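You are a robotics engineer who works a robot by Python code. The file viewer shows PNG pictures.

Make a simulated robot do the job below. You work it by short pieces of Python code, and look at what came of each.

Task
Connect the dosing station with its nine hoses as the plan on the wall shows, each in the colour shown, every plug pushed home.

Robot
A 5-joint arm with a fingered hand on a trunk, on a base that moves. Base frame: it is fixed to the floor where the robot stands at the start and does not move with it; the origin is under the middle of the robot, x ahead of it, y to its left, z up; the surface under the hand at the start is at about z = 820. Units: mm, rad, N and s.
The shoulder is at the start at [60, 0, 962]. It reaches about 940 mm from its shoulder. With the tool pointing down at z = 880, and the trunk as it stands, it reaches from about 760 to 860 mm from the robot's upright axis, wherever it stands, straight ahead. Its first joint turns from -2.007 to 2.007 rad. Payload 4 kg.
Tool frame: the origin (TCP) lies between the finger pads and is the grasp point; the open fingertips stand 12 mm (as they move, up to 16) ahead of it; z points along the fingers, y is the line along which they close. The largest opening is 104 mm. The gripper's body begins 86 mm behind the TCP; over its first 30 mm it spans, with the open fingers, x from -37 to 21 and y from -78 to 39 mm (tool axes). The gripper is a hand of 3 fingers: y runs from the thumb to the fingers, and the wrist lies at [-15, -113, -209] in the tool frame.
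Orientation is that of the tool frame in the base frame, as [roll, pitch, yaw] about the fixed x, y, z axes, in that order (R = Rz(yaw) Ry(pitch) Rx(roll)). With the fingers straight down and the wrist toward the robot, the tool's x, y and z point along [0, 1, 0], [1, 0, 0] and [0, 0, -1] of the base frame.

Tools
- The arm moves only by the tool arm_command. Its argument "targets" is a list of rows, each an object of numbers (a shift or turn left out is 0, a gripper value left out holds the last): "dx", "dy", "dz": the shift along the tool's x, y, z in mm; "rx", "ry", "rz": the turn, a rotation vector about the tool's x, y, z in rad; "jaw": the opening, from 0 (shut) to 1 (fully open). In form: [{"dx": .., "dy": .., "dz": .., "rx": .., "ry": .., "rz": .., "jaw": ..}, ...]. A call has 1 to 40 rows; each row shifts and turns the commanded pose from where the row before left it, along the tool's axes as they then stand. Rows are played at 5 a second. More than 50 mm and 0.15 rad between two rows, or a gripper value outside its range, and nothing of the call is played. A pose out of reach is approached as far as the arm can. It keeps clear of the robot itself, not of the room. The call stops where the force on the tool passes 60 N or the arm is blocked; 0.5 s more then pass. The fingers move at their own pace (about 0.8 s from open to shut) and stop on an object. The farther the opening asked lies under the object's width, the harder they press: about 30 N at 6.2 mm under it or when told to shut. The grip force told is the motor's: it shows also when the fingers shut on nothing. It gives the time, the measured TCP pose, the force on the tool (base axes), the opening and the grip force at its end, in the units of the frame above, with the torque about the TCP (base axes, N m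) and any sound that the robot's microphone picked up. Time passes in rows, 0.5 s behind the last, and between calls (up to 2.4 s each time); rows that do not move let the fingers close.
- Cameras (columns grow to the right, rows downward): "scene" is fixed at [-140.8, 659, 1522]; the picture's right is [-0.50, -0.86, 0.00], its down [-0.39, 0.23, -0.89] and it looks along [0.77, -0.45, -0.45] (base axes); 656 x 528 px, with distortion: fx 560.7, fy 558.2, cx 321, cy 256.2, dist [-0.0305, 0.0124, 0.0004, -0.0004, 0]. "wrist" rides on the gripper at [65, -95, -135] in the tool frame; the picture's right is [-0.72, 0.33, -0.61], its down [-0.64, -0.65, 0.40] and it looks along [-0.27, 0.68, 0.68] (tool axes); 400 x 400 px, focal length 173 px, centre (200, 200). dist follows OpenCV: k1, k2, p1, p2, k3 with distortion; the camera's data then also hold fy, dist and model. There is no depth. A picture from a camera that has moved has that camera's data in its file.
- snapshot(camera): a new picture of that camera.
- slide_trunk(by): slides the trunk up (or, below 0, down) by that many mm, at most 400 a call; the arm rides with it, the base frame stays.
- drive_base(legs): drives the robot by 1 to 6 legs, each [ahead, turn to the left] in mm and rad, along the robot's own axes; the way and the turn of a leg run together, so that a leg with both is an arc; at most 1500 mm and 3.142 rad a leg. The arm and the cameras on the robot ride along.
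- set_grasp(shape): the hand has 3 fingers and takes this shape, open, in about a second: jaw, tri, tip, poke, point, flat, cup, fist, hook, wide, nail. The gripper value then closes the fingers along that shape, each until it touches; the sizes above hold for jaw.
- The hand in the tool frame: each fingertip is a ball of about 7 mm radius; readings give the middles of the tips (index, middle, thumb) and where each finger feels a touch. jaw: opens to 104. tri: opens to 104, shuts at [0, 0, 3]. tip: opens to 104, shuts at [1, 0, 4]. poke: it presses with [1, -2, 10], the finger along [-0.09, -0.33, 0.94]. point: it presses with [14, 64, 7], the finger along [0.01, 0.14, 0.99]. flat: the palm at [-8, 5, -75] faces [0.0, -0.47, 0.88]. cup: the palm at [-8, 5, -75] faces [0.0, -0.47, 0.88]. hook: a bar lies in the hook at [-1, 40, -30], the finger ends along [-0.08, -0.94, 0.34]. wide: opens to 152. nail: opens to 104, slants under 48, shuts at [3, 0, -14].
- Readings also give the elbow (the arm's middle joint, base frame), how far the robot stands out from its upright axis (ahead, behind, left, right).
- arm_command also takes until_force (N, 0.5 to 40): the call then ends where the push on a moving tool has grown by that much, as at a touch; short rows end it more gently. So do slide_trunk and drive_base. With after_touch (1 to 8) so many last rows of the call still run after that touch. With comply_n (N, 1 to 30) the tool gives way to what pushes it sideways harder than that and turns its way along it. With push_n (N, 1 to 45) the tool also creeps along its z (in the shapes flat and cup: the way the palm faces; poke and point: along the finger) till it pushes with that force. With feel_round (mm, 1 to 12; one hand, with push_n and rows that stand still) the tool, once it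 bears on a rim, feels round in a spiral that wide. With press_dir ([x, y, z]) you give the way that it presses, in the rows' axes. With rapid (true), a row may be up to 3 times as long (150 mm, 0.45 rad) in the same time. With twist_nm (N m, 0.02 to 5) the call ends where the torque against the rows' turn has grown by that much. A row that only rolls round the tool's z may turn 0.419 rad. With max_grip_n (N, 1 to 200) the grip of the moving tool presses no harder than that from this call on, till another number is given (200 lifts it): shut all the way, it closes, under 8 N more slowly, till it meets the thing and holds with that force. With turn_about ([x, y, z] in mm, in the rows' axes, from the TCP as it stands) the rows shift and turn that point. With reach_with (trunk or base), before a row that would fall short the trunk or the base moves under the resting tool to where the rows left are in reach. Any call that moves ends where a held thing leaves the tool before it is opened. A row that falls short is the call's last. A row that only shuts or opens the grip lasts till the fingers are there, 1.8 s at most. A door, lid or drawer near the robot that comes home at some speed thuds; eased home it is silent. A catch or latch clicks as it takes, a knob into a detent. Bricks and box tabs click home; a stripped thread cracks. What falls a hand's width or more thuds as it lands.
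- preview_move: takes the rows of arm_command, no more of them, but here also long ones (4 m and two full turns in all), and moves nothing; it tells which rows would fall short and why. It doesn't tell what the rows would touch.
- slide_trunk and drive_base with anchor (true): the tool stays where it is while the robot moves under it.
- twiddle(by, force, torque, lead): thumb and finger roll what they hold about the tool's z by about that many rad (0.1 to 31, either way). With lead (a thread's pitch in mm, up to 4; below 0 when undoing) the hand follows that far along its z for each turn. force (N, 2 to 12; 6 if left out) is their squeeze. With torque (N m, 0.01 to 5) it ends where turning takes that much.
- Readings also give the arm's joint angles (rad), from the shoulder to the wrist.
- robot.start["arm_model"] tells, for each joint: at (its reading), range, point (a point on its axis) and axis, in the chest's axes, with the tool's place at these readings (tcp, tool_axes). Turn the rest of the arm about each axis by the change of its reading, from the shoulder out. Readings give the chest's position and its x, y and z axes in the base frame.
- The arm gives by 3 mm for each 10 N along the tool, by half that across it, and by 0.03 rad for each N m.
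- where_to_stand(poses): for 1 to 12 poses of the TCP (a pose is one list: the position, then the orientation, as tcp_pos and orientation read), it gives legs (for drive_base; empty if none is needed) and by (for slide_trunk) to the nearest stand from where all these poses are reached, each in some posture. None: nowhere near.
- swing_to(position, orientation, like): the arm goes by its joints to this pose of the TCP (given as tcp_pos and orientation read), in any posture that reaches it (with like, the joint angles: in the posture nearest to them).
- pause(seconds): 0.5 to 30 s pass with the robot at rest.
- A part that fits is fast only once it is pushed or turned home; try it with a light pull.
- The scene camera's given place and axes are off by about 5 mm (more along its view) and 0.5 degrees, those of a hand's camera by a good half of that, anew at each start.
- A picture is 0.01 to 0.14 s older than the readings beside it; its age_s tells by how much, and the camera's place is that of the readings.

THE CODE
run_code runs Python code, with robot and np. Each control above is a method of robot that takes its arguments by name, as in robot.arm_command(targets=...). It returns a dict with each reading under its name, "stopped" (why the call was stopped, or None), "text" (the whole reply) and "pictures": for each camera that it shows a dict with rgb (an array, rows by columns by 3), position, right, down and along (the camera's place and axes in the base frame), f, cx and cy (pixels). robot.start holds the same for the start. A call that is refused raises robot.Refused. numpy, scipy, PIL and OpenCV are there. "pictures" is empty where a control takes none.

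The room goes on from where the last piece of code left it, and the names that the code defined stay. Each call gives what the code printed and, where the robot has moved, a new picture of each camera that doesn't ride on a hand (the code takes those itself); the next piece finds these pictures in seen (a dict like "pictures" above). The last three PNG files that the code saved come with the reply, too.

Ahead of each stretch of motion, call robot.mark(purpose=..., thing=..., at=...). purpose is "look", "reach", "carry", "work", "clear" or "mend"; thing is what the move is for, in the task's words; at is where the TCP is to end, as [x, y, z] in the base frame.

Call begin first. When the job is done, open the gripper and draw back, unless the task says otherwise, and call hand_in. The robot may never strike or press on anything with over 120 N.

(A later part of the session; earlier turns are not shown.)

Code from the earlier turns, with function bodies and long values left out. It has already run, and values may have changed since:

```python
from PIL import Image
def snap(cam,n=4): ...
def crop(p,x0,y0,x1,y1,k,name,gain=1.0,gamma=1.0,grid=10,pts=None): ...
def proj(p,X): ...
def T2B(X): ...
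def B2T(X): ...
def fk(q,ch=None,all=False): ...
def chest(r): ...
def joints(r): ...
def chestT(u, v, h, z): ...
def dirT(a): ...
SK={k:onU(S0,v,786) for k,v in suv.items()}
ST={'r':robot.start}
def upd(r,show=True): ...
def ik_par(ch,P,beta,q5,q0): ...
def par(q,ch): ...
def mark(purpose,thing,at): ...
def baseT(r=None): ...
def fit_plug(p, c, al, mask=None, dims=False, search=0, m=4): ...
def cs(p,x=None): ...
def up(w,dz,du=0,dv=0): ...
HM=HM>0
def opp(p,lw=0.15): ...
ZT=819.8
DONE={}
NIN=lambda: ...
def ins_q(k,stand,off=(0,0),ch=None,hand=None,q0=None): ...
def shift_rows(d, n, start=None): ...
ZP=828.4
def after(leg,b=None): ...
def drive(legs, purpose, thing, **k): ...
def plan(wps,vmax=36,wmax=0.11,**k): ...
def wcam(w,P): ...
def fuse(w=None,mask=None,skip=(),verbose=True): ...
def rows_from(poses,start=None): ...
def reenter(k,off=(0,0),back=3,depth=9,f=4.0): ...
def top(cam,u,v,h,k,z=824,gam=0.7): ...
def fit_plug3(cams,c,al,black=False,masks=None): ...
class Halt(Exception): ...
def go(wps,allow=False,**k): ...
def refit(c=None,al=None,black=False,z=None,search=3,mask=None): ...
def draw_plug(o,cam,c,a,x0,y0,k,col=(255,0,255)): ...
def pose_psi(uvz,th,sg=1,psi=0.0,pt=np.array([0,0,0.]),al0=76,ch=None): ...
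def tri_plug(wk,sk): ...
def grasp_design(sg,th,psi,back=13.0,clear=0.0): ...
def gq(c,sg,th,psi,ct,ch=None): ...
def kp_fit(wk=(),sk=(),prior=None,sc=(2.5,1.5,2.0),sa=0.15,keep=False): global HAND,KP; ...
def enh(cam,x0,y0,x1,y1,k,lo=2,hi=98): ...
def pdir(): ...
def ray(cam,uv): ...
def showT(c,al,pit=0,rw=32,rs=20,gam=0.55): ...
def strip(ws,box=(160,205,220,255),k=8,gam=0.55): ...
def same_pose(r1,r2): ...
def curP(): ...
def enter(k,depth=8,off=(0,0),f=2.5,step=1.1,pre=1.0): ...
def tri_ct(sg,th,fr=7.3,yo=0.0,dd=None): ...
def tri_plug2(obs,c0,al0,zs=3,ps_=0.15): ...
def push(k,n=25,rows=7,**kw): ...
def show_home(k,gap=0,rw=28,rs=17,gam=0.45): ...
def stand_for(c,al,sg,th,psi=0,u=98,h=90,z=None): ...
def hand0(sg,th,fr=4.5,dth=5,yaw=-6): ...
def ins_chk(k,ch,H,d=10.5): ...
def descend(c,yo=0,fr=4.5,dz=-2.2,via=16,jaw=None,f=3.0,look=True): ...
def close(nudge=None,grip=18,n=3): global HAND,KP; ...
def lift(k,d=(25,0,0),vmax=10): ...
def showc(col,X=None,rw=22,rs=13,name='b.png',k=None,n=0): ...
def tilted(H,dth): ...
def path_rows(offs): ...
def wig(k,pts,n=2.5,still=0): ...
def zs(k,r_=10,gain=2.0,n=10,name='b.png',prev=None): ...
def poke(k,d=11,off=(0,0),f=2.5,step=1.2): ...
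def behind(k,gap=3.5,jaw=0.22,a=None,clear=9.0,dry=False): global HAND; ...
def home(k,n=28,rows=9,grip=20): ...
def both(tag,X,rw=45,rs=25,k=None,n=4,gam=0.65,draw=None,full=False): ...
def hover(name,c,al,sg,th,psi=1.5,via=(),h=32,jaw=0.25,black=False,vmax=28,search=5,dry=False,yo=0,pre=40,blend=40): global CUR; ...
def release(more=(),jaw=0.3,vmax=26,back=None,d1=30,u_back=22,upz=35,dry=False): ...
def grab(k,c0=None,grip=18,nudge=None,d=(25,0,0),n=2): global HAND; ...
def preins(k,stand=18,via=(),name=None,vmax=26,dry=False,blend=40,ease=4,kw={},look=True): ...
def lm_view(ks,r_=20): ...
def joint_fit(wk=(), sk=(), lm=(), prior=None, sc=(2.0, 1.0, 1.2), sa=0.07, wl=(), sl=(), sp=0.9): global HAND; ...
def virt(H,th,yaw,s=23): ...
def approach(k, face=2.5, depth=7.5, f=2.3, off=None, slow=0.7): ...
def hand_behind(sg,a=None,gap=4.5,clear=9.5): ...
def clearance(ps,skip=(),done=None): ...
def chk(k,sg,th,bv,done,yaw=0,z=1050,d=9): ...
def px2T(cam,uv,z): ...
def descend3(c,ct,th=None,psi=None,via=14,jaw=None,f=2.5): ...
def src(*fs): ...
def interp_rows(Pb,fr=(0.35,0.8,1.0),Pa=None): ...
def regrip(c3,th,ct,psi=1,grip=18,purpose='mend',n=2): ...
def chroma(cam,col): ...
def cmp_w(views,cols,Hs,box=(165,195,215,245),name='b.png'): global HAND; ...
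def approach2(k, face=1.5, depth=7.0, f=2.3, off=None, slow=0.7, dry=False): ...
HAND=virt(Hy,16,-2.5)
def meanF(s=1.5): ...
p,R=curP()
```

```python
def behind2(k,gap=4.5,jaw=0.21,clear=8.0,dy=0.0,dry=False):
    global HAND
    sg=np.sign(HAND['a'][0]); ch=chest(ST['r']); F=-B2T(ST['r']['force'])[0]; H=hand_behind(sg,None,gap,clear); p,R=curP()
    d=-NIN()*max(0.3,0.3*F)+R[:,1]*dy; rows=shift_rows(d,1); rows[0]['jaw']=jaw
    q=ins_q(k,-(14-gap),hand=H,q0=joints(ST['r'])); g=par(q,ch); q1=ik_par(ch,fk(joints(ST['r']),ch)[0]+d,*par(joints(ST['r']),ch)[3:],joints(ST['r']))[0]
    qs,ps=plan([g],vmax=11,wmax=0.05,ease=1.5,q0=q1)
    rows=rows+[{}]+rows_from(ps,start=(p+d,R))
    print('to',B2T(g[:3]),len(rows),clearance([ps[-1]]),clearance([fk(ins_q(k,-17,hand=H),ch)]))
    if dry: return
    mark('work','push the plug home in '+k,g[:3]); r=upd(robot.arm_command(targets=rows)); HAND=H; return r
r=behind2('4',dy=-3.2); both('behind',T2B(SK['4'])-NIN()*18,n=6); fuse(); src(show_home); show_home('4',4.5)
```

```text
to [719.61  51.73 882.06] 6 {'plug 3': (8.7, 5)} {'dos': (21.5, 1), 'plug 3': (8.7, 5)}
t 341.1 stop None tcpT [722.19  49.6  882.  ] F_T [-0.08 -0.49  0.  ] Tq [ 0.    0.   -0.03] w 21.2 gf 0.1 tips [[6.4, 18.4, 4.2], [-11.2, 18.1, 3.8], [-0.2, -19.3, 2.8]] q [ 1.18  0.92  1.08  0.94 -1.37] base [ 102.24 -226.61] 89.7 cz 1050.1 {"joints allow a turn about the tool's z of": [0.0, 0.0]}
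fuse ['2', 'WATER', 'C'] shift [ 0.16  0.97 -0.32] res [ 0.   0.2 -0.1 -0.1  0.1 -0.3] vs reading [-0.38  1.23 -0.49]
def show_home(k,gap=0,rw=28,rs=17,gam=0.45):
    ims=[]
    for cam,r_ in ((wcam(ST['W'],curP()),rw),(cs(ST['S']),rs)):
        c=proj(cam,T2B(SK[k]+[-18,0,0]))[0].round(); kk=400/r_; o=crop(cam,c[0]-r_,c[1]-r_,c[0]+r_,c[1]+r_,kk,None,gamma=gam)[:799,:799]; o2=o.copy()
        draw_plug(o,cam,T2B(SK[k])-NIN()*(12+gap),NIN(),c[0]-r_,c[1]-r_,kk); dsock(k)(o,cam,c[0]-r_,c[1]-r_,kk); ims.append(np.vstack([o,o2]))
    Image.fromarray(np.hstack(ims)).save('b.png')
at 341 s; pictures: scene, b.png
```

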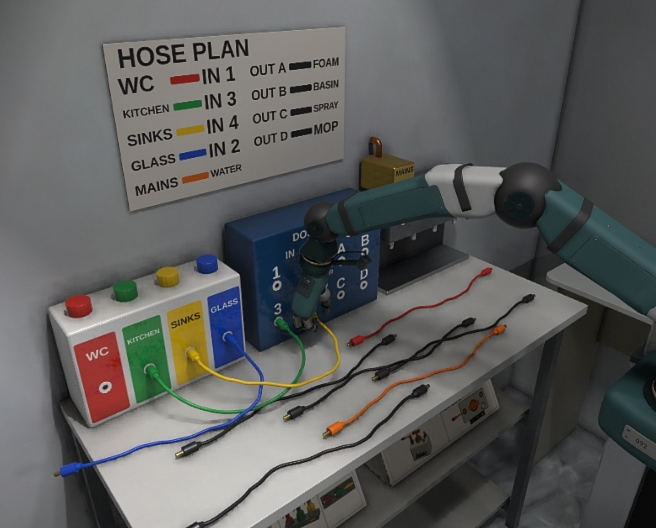

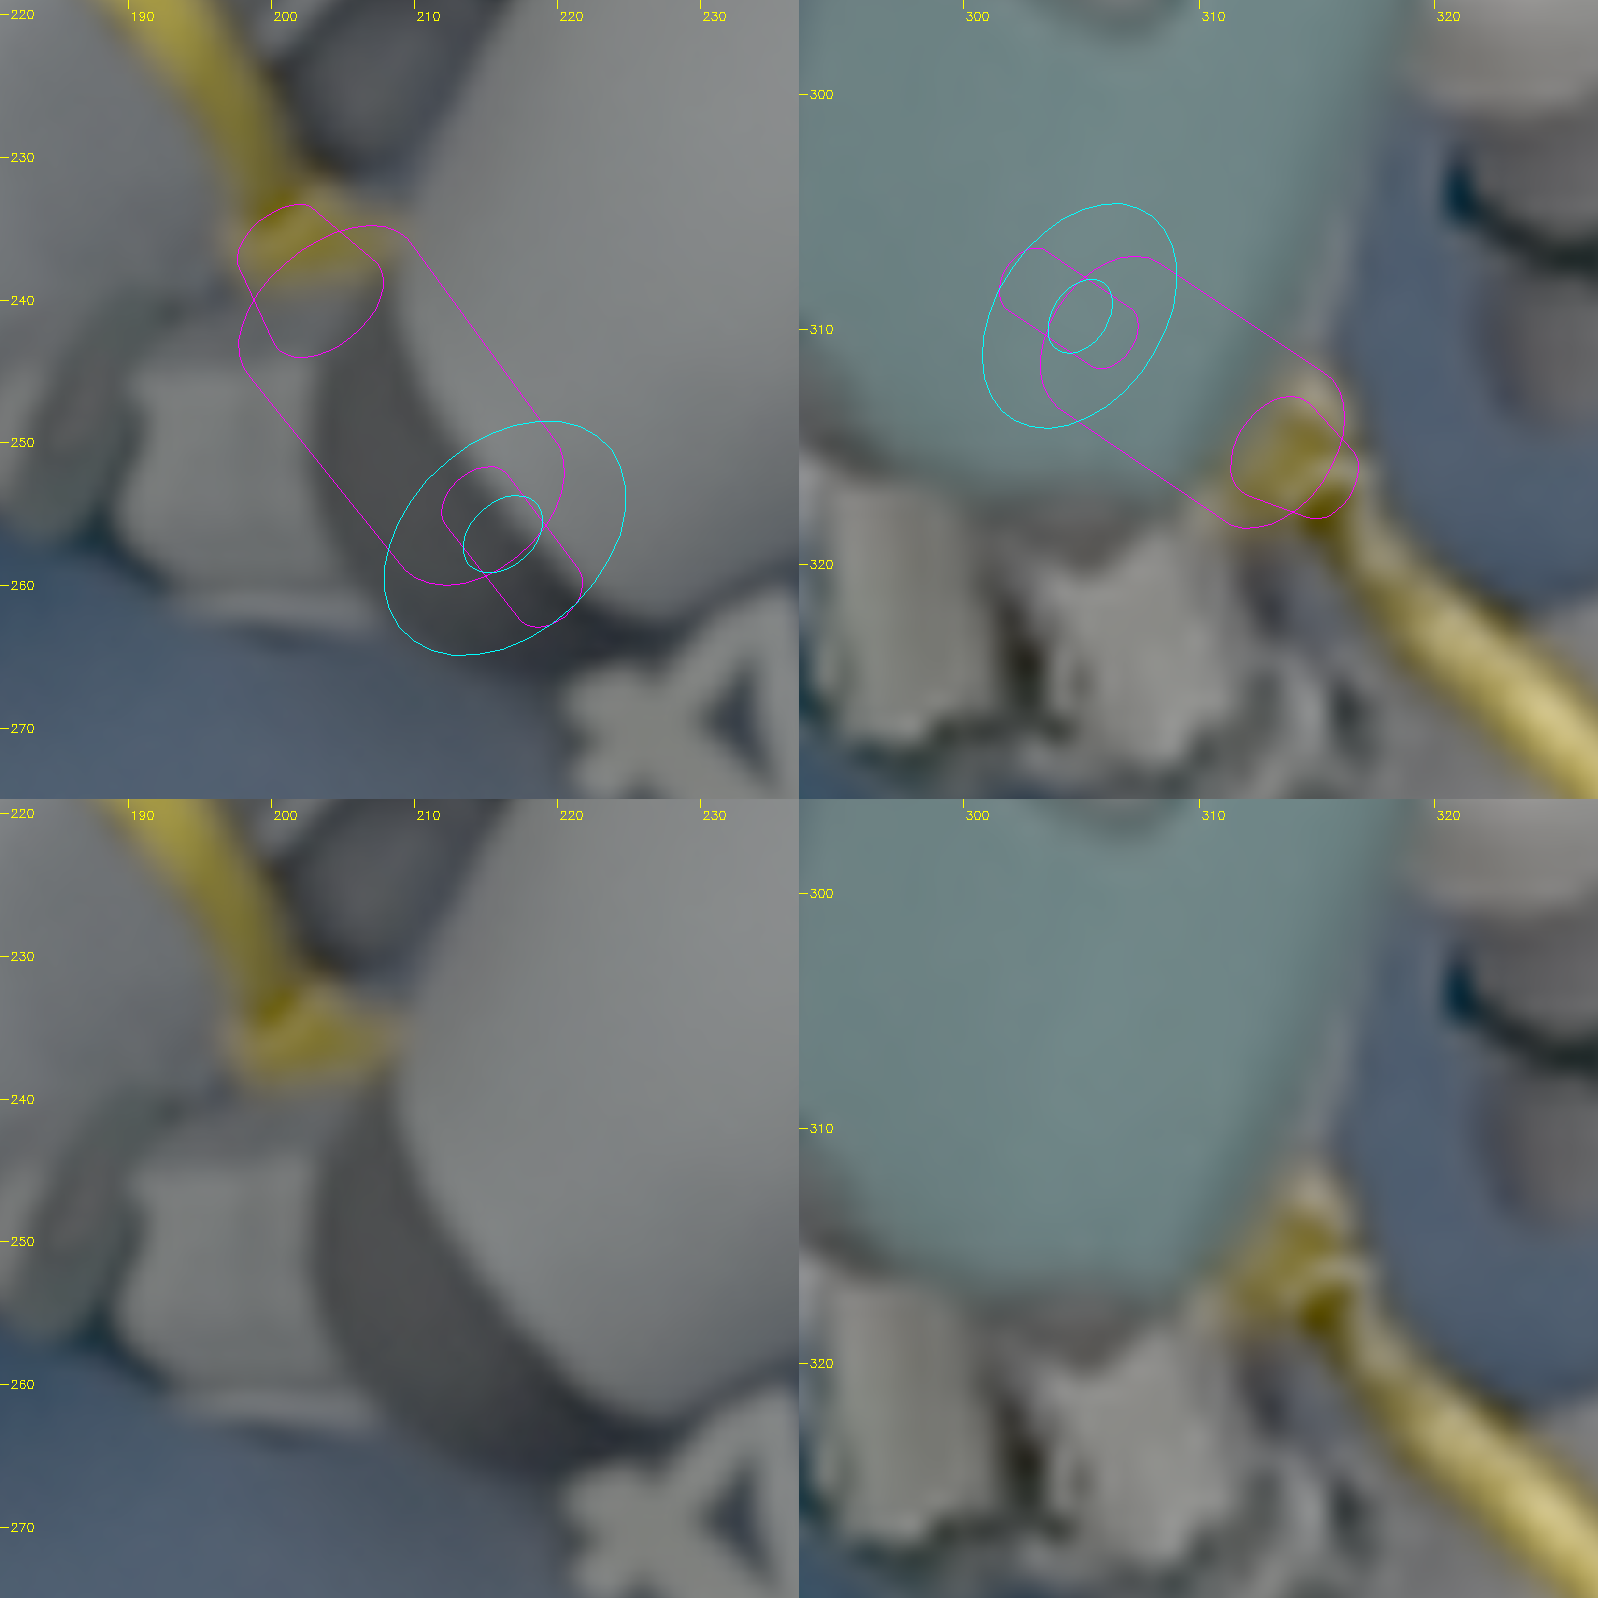

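```python
r=home('4',n=30,rows=8); both('pushed',T2B(SK['4'])-NIN()*18,n=6); fuse(); show_home('4',0)
```

```text
t 345.2 stop None tcpT [733.67  53.18 883.6 ] F_T [-28.56   7.05  -0.1 ] Tq [-0.    0.12  0.02] w 0.1 gf 19.6 tips [[7.2, 2.4, 4.2], [-11.2, 11.1, 4.5], [3.1, -8.0, 4.7]] q [ 1.19  0.98  0.95  1.02 -1.38] base [ 102.24 -226.61] 89.7 cz 1049.3 {'mean force': [-27.83, 2.02, 0.13], 'touch': [None, [-10.8, 7.2, 4.6], [-1.6, -5.1, 4.5]], "joints allow a turn about the tool's z of": [0.0, 0.0], 'heard': 'snap'}
HEARD snap
fuse ['2', 'WATER', 'C'] shift [-0.87  1.3  -0.32] res [ 0.1  0.1 -0.1 -0.1 -0.  -0.2] vs reading [-0.65  1.36 -1.55]
at 345 s; pictures: scene, b.png
```

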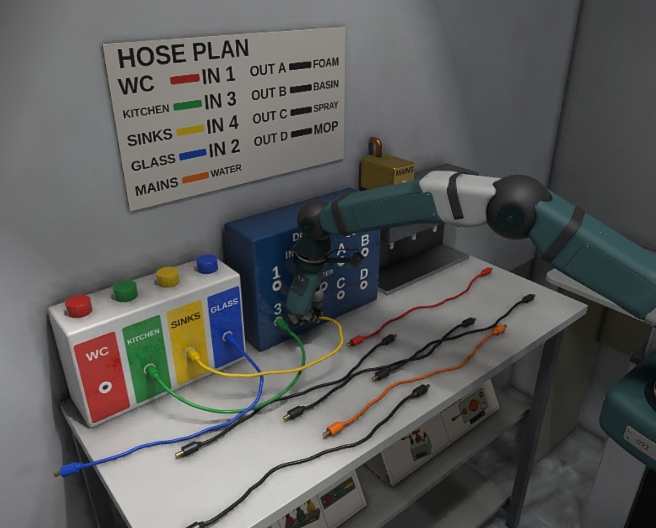

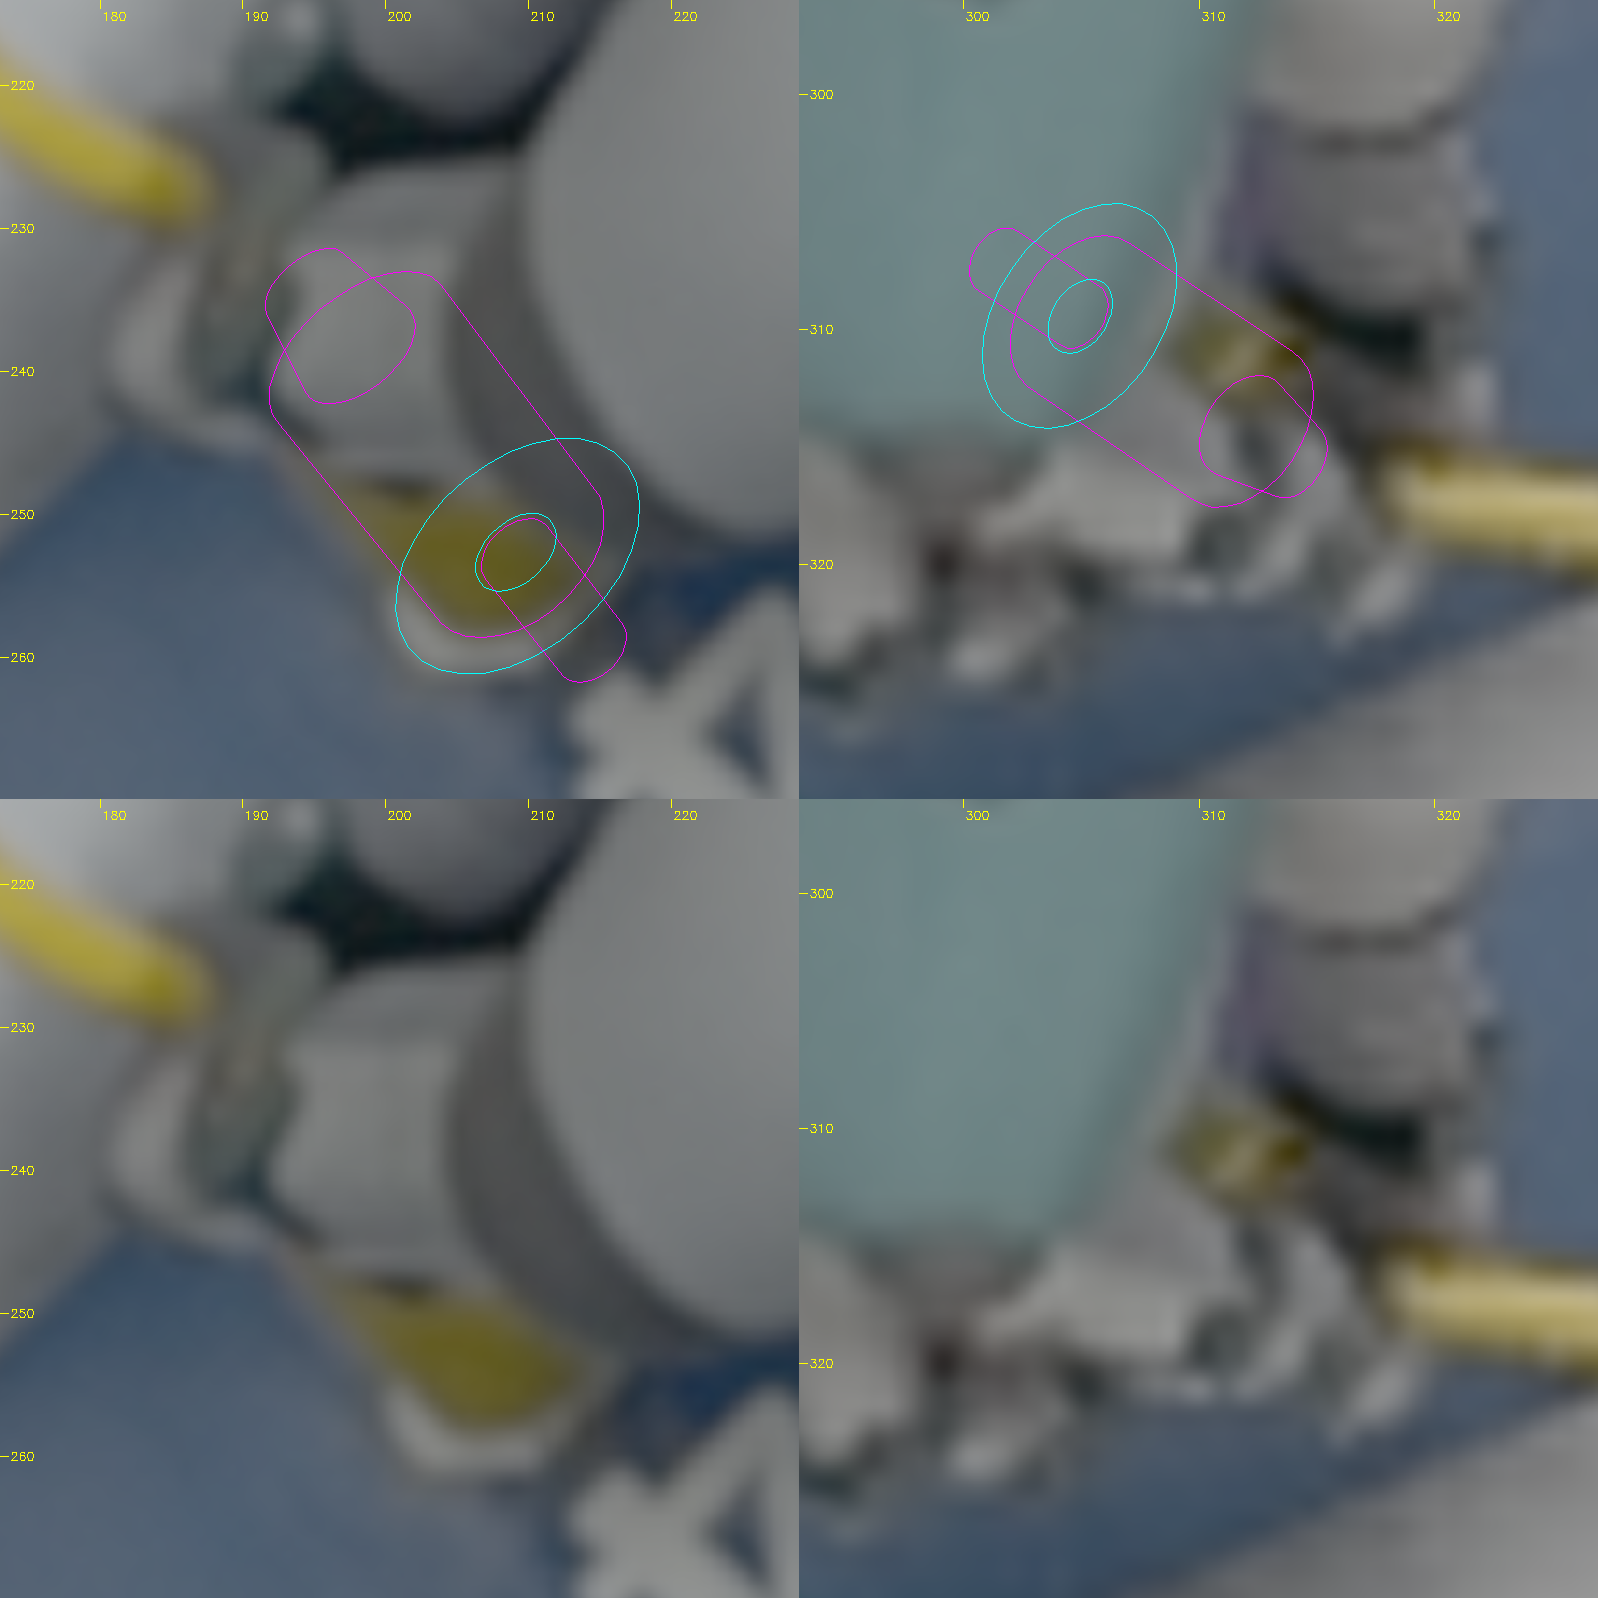

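```python
DONE.add('4')
def scene_fit(c,al,black=False,search=4,n=8,rs=22,z=None,new=True):
    if new: ST['S']=snap('scene',n)
    s=cs(ST['S']); f=fit_plug(s if black else opp(s),np.r_[c[:2],z or ZP],al,search=search); print(f[0],round(f[1],1),round(f[3],1))
    cc=proj(s,T2B(f[0]))[0].round(); kk=300/rs; o=crop(s,cc[0]-rs,cc[1]-rs,cc[0]+rs,cc[1]+rs,kk,None,gamma=0.6); o2=o.copy(); draw_plug(o,s,T2B(f[0]),dirT(f[1]),cc[0]-rs,cc[1]-rs,kk)
    Image.fromarray(np.hstack([o,o2])).save('b.png'); return f
f_=scene_fit([671,-7],78)
v_,g_=stand_for(f_[0],f_[1],1,3,1,u=101); print(v_,g_)
for bv in (-30,0,30):
    for th in (6,8): print(th,bv,end=' '); chk('1',1,th,bv,DONE,yaw=0)
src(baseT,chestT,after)
```

```text
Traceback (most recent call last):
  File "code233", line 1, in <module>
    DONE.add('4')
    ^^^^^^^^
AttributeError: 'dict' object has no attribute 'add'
at 345 s; pictures: none, as the robot has not moved
```

```python
print(DONE); DONE['4']='yellow'
def scene_fit(c,al,black=False,search=4,n=8,rs=22,z=None,new=True):
    if new: ST['S']=snap('scene',n)
    s=cs(ST['S']); f=fit_plug(s if black else opp(s),np.r_[c[:2],z or ZP],al,search=search); print(f[0],round(f[1],1),round(f[3],1))
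    cc=proj(s,T2B(f[0]))[0].round(); kk=300/rs; o=crop(s,cc[0]-rs,cc[1]-rs,cc[0]+rs,cc[1]+rs,kk,None,gamma=0.6); o2=o.copy(); draw_plug(o,s,T2B(f[0]),dirT(f[1]),cc[0]-rs,cc[1]-rs,kk)
    Image.fromarray(np.hstack([o,o2])).save('b.png'); return f
f_=scene_fit([671,-7],78)
v_,g_=stand_for(f_[0],f_[1],1,3,1,u=101); print(v_,g_)
for bv in (-30,0,30):
    for th in (6,8): print(th,bv,end=' '); chk('1',1,th,bv,DONE,yaw=0)
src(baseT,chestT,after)
```

```text
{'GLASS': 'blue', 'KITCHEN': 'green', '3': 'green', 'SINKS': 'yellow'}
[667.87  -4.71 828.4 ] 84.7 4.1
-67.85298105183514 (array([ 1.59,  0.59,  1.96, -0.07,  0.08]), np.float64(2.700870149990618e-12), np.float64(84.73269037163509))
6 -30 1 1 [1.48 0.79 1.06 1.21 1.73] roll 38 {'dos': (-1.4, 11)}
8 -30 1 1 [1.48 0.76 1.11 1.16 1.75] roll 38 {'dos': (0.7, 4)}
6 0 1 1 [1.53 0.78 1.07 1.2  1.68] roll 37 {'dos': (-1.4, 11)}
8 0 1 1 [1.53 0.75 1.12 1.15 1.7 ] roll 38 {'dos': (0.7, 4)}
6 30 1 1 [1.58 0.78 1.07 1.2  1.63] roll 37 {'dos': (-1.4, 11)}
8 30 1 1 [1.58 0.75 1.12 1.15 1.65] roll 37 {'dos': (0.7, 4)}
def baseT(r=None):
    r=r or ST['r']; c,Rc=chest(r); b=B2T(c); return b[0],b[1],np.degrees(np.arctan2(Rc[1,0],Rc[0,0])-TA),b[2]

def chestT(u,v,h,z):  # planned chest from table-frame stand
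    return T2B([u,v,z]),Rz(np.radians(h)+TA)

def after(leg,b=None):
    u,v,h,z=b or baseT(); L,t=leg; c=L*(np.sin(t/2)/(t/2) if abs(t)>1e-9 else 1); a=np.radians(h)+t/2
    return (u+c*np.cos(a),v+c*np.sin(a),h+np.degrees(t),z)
at 345 s; pictures: b.png
```

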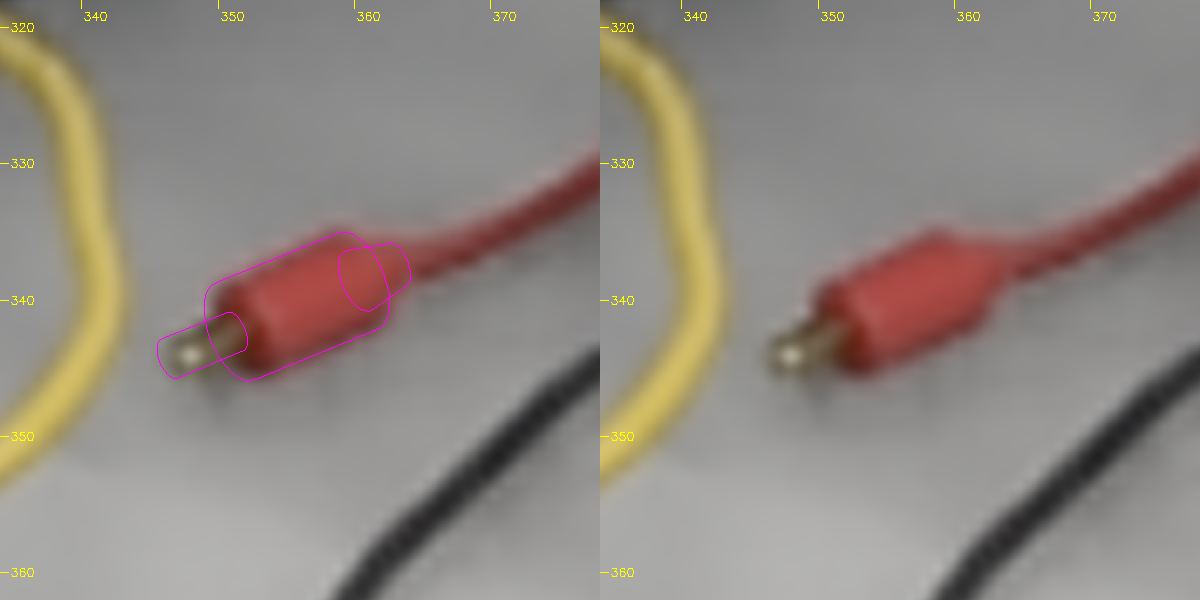

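```python
for th in (8,10): chk('1',1,th,-65,DONE,yaw=0)
def hover_g(c,sg,th,psi,bv,h=34,z=None):
    # hover pose over plug c as seen from stand bv, expressed for the present stand
    b=baseT(); ch1=chestT(*after([bv-b[1],0],b)[:3],z or b[3]); q,e,al=gq(np.r_[c[:2],ZT+8],sg,th,psi,tri_ct(sg,th,4.5),ch1); assert e<0.05
    g=up(par(q,ch1),h,-1); q,e=ik_par(ch1,g[:3],g[3],g[4],q); assert e<0.05; print('hand yaw',round(al,1),'q',q); return par(q,chest(ST['r']))
g_=hover_g([667.9,-4.7],1,3,1,-62,h=36); print(B2T(g_[:3]))
release(more=[up(g_,25,-5,30),g_],jaw=0.24,d1=20,u_back=35,upz=30,dry=True,vmax=30)
```

```text
1 1 [1.43 0.78 1.09 1.17 1.8 ] roll 38 {'dos': (0.7, 4)}
1 1 [1.43 0.75 1.14 1.11 1.83] roll 39 {'dos': (1.4, 0)}
hand yaw 84.2 q [1.6  0.51 1.95 0.01 0.08]
[ 667.36 -169.91  870.09]
{} 24 [ 667.36 -169.91  870.09]
at 345 s; pictures: scene
```

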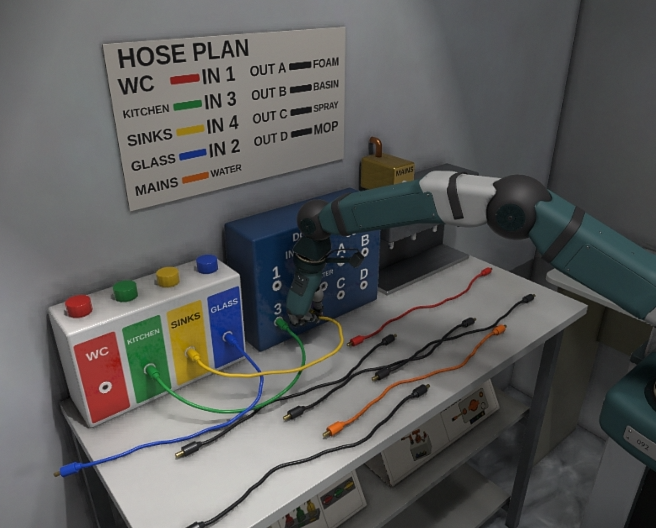

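```python
r=release(more=[up(g_,25,-5,30),g_],jaw=0.24,d1=20,u_back=35,upz=30,vmax=30)
r=drive([[-62-baseT()[1],0]],'reach','red hose, left plug')
CUR=dict(name='red hose, left plug',c=np.array([667.9,-4.7,ZT+8]),al=84.7,sg=1,th=3,psi=1,black=False)
both('pre red L',T2B(CUR['c']),full=True,n=6); p,R=fuse(mask=HM); o_=refit(CUR['c'],CUR['al'],search=3)
```

```text
{} 24 [ 667.36 -169.91  870.09]
t 350.6 stop None tcpT [ 668.42 -172.89  868.1 ] F_T [ 0.69 -0.11  0.1 ] Tq [ 0.03 -0.01  0.  ] w 26.7 gf 0.1 tips [[5.5, 19.8, 4.4], [-11.6, 20.2, 3.6], [0.2, -20.6, 3.7]] q [ 1.61  0.51  1.97 -0.01  0.08] base [ 102.24 -226.61] 89.7 cz 1049.7 {"joints allow a turn about the tool's z of": [0.0, 0.0]}
t 352.4 stop None tcpT [668.66  -7.28 867.1 ] F_T [ 1.    0.55 -0.4 ] Tq [0.   0.01 0.04] w 26.7 gf 0.1 tips [[5.5, 19.8, 4.4], [-11.6, 20.2, 3.6], [0.2, -20.6, 3.7]] q [ 1.61  0.51  1.97 -0.01  0.08] base [ 99.13 -63.62] 89.7 cz 1048.8 {}
planned [ 100.17  -62.     89.72 1049.7 ] got [  99.91  -62.52   89.67 1048.8 ]
fuse ['2', 'WATER', 'A'] shift [ 0.72 -0.23  0.82] res [ 0.2 -0.   0.1  0.  -0.2 -0.1] vs reading [ 0.57 -1.16  0.4 ]
[666.58  -3.47 828.4 ] 89.1 2.5
[667.92  -2.3  828.4 ] 86.6 4.5
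at 352 s; pictures: scene, a.png, b.png
```

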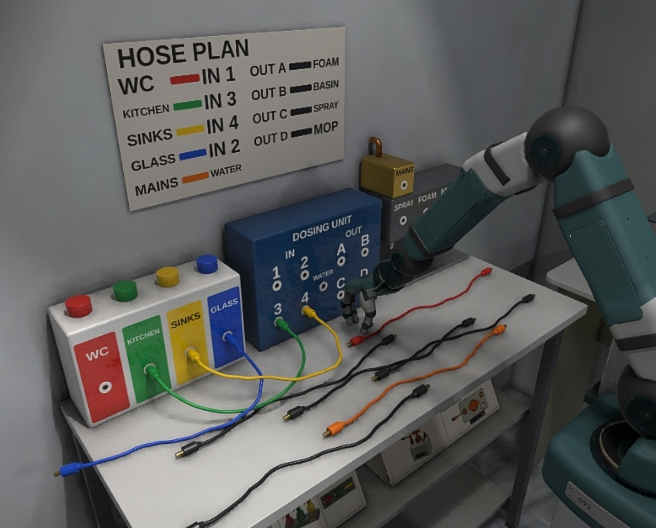

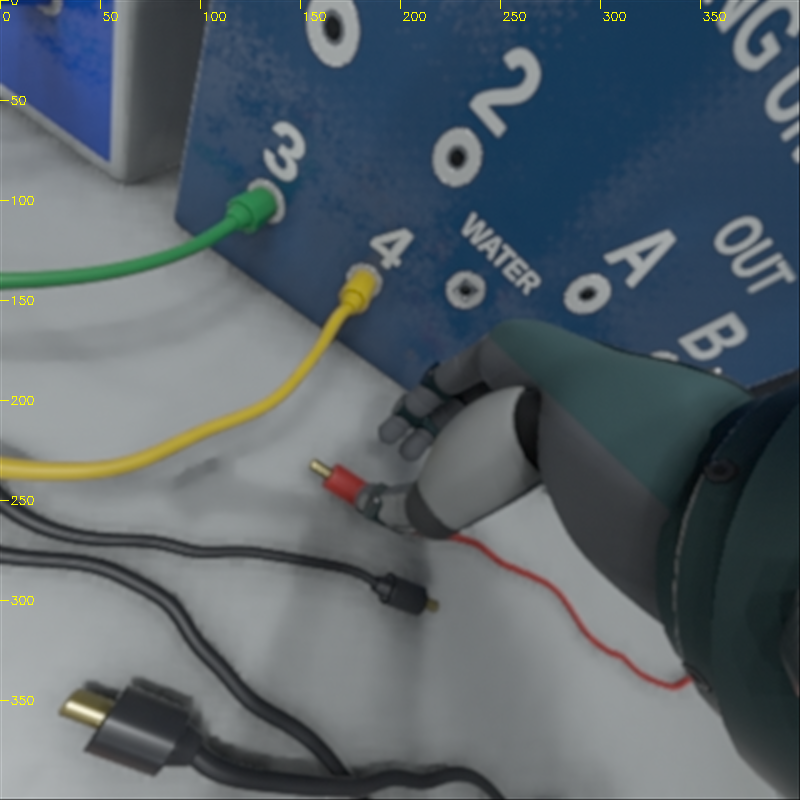

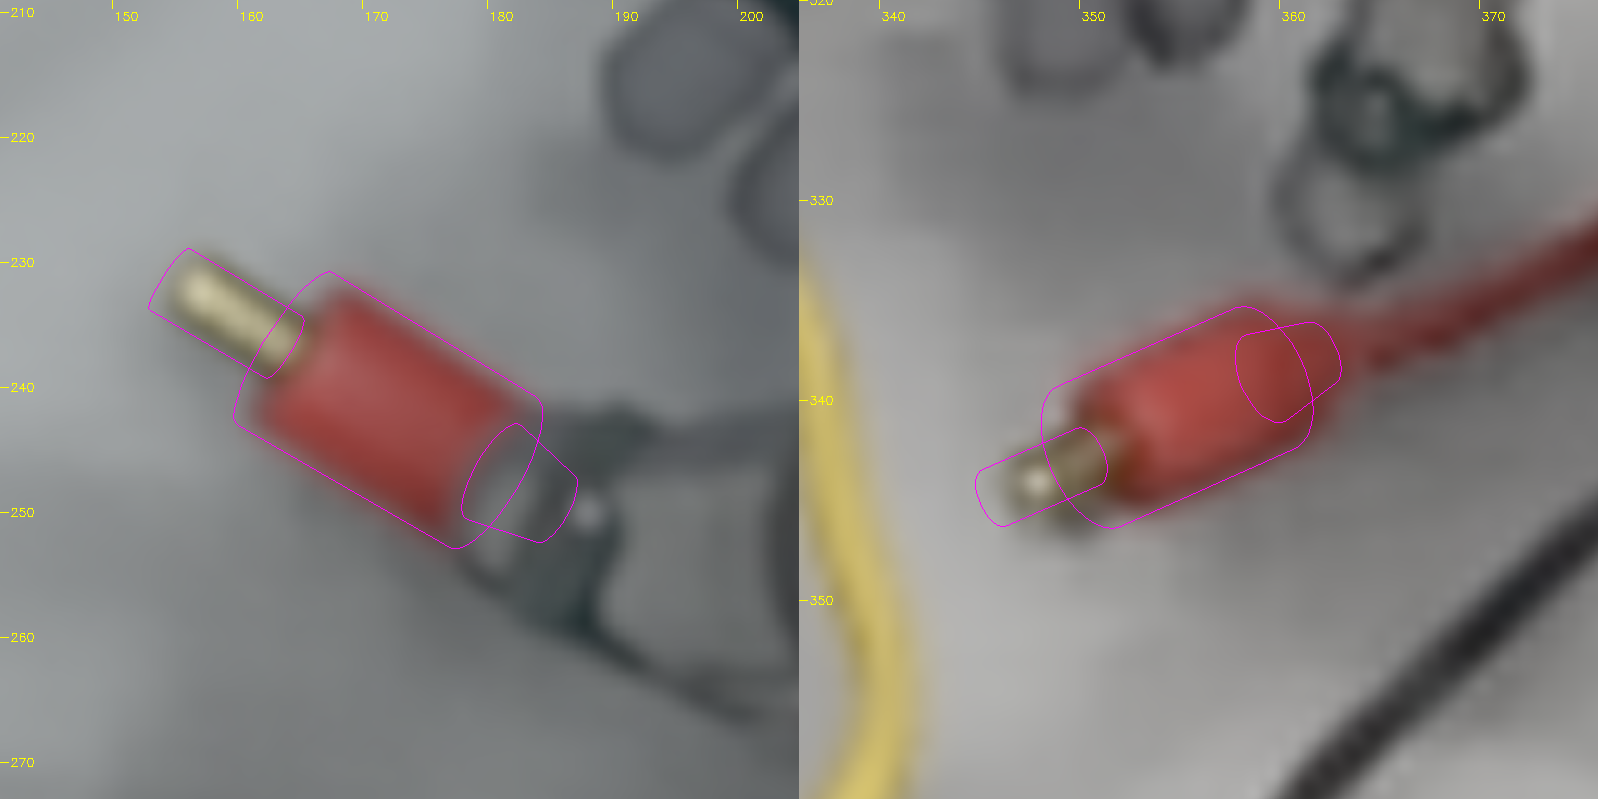

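```python
def tri2(wk,sk,c0=None,al0=None,zs=1.0,ps_=0.08):
    c,al,pit=tri_plug2([(wcam(ST['W'],curP()),wk),(cs(ST['S']),sk)],CUR['c'] if c0 is None else c0,CUR['al'] if al0 is None else al0,zs=zs,ps_=ps_); showT(c,al,pit,rw=24,rs=15); return c,al,pit
c_,al_,pit_=tri2([(21,(157.0,232.2),0.5),(11.5,(164.9,236.8),0.6),(0,(172.6,242.2),1.0)],[(21,(348.0,344.0),0.4),(11.5,(351.3,342.2),0.5),(-11.5,(360.2,338.2),0.6)])
lm_view(['3','4'],r_=16); print(tri_ct(1,3,4.5),tri_ct(1,3,4.0))
```

```text
plug [666.46  -3.5  829.3 ] [87.22 -0.7 ] [ 1.2  0.2 -0.8 -0.4 -0.1 -0.5  0.1  0.5  0.5  0.7 -0.4  0.7  0.9 -0.2]
[-1.55 -0.7   4.69] [-2.05 -0.7   4.66]
at 352 s; pictures: b.png, c.png
```

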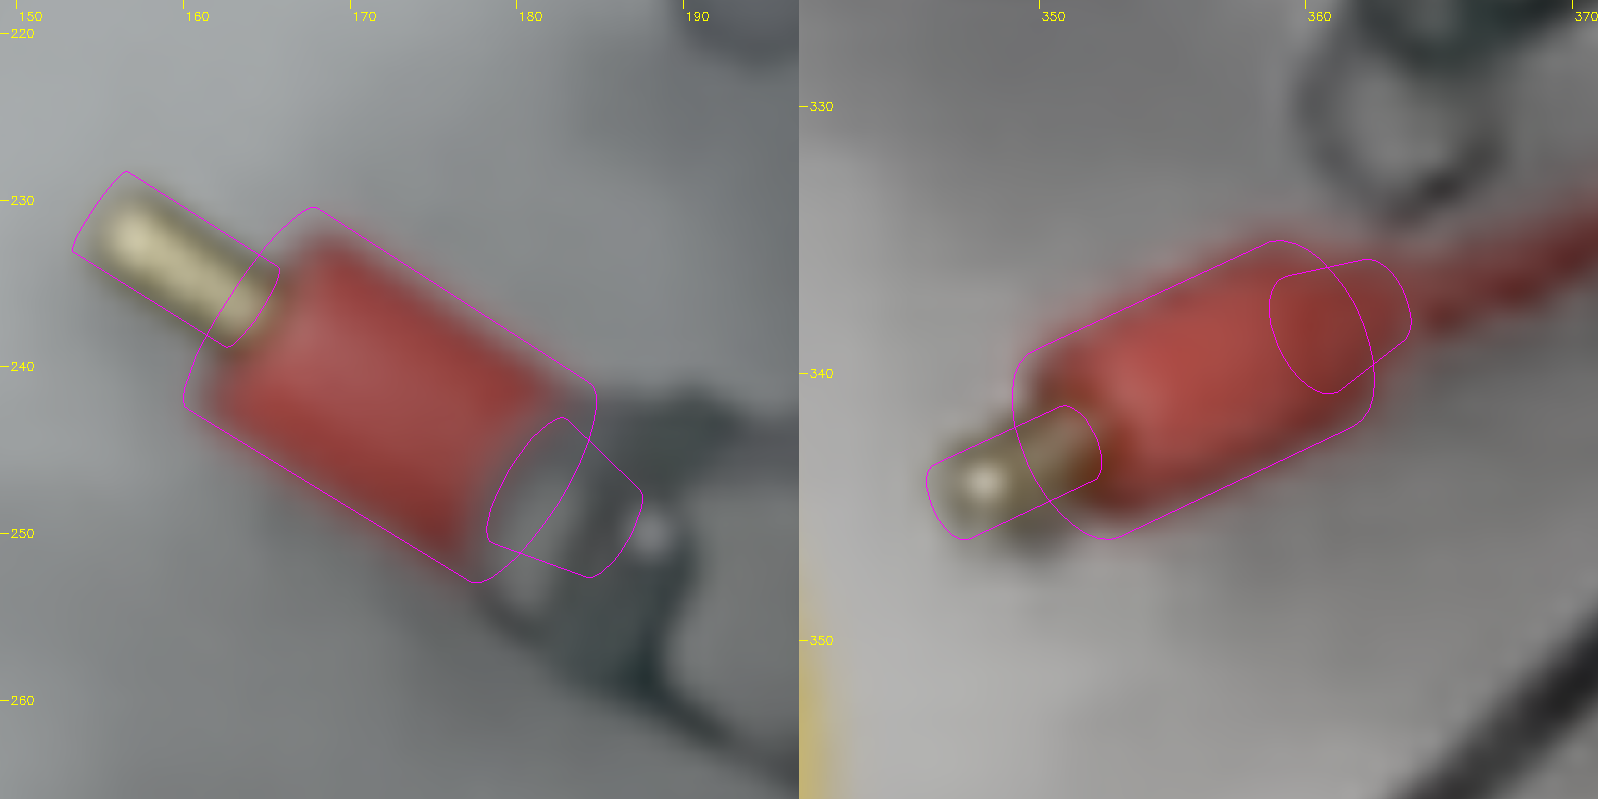

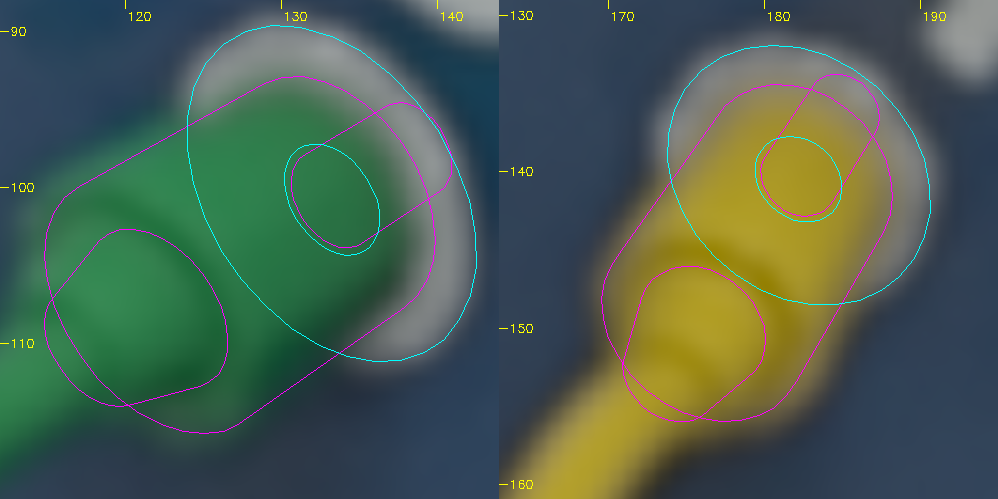

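```python
CUR['al']=87.2; r=descend([666.7,-4.2],fr=4.3)
```

```text
t 354.9 stop stopped in row 8: the force on the tool changed by as much as was asked; the commanded pose now lies on the row's line, as far along as the tool got tcpT [667.6   -1.05 832.5 ] F_T [-0.65 -0.3   2.5 ] Tq [0.   0.   0.02] w 23.8 gf 0.1 tips [[5.5, 19.8, 4.4], [-11.6, 20.2, 3.6], [-0.6, -19.9, 3.0]] q [ 1.6   0.59  1.96 -0.07  0.08] base [ 99.12 -63.71] 89.7 cz 1048.8 {'touch': [None, None, [3.0, -24.1, 11.7]], "joints allow a turn about the tool's z of": [0.0, 0.0], 'stopped in row 8': "the force on the tool changed by as much as was asked; the commanded pose now lies on the row's line, as far along as the tool got"}
fuse ['2', 'WATER', 'A', 'B'] shift [ 0.65 -0.51  0.24] res [ 0.2  0.   0.   0.   0.   0.1 -0.2 -0.1] vs reading [ 0.75 -1.46  0.38]
[667.62  -3.71 828.4 ] 88.6 4.1
[667.73   3.78 828.4 ] 107.5 4.5
plug in tool: wrist fit [-1.5  -0.69  4.4 ] given [-2.07 -1.56  4.36] want [-1.75 -0.7   4.68]
at 355 s; pictures: scene, b.png
```

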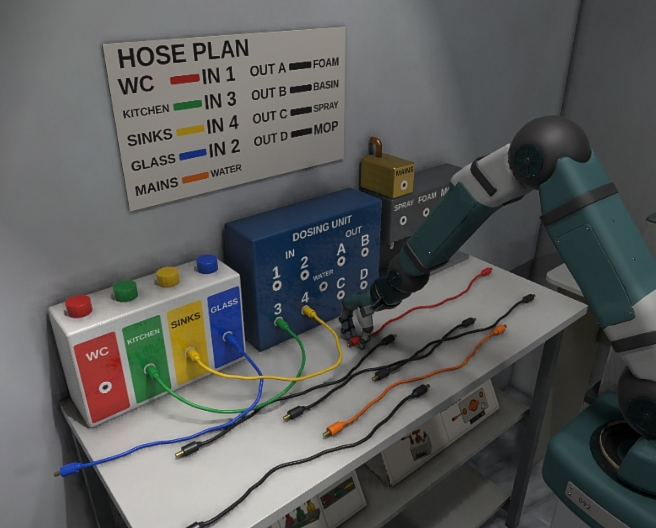

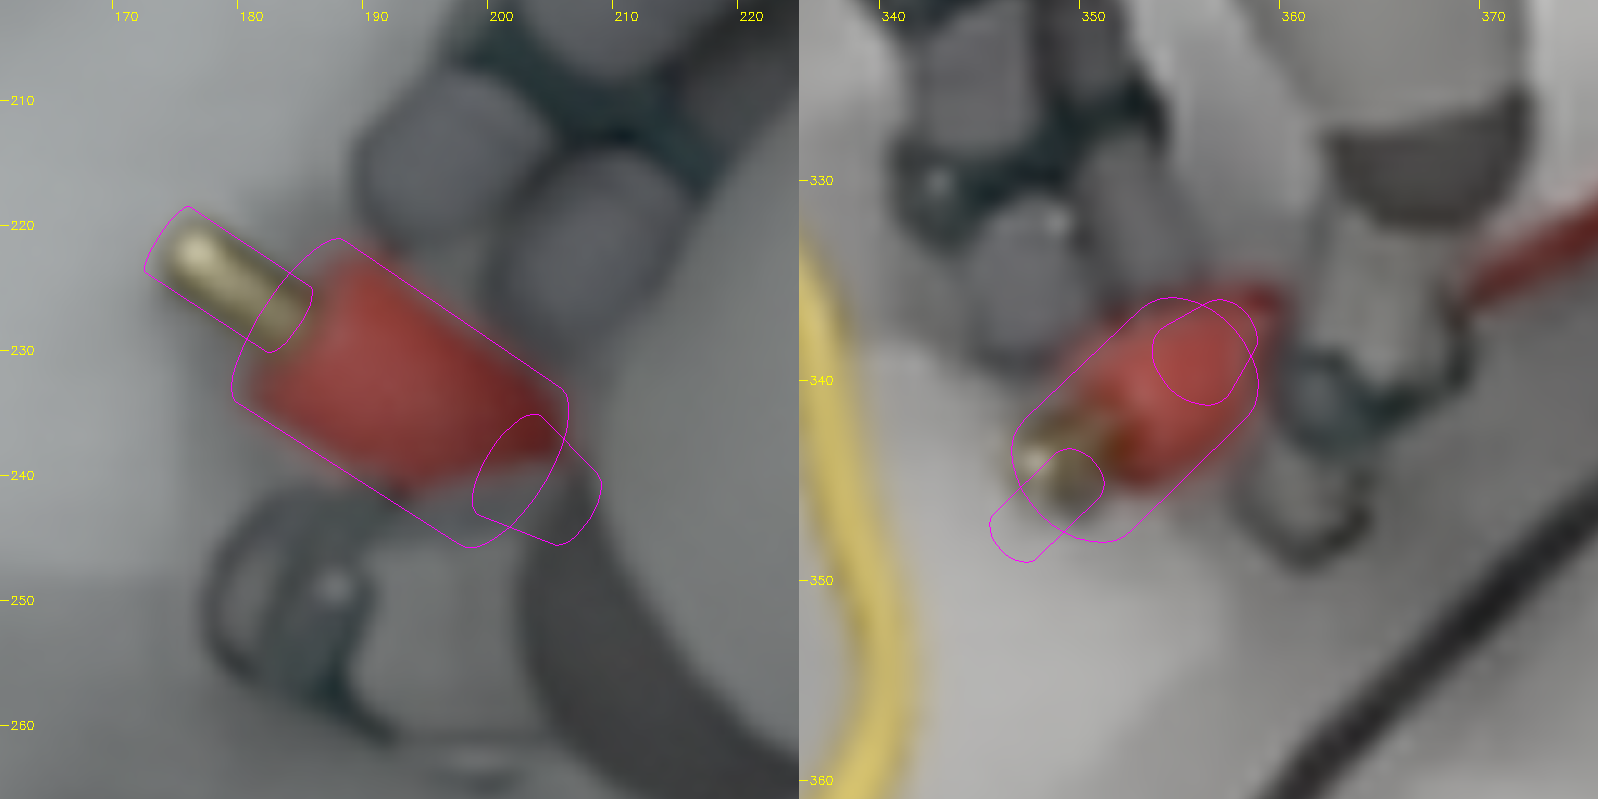

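```python
r=grab('1',c0=[-2.2,-0.7,4.6],grip=20,nudge=(0,0,0.6),d=(30,0,0))
```

```text
t 356.4 stop None tcpT [667.23  -0.79 832.7 ] F_T [ 0.25 -0.34  0.3 ] Tq [0.02 0.02 0.04] w 10.9 gf 19.7 tips [[5.5, 12.4, 4.0], [-10.9, 13.1, 3.4], [0.2, -12.8, 2.6]] q [ 1.6   0.58  1.96 -0.07  0.08] base [ 99.12 -63.71] 89.7 cz 1048.8 {'mean force': [-0.08, 0.02, 0.29], 'touch': [[6.9, 7.4, 5.0], [-11.2, 8.0, 4.1], [0.3, -8.3, 3.5]], "joints allow a turn about the tool's z of": [0.0, 0.0]}
tips T [680.2    3.67 829.24 679.31 -12.73 829.02 654.58   0.78 829.85]
5 rows max 9.4 0.001 every row is in reach
t 357.9 stop None tcpT [667.63  -4.09 861.9 ] F_T [-0.26 -0.36 -0.9 ] Tq [ 0.02  0.06 -0.01] w 10.5 gf 20.1 tips [[5.5, 12.4, 4.0], [-10.9, 13.1, 3.4], [0.2, -12.8, 2.6]] q [ 1.6   0.52  1.96 -0.01  0.08] base [ 99.12 -63.71] 89.7 cz 1048.8 {'touch': [[5.7, 7.9, 4.8], [-12.3, 9.4, 5.1], [-0.1, -7.7, 4.5]], "joints allow a turn about the tool's z of": [0.0, 0.0]}
  err [ 0.37 -1.65 -0.18] [ 0.5  1.5 -1.7]
fuse ['2', 'WATER', 'A'] shift [0.83 0.05 0.94] res [ 0.1 -0.   0.1 -0.  -0.2 -0.1] vs reading [0.78 0.3  0.8 ]
at 358 s; pictures: scene, b.png
```

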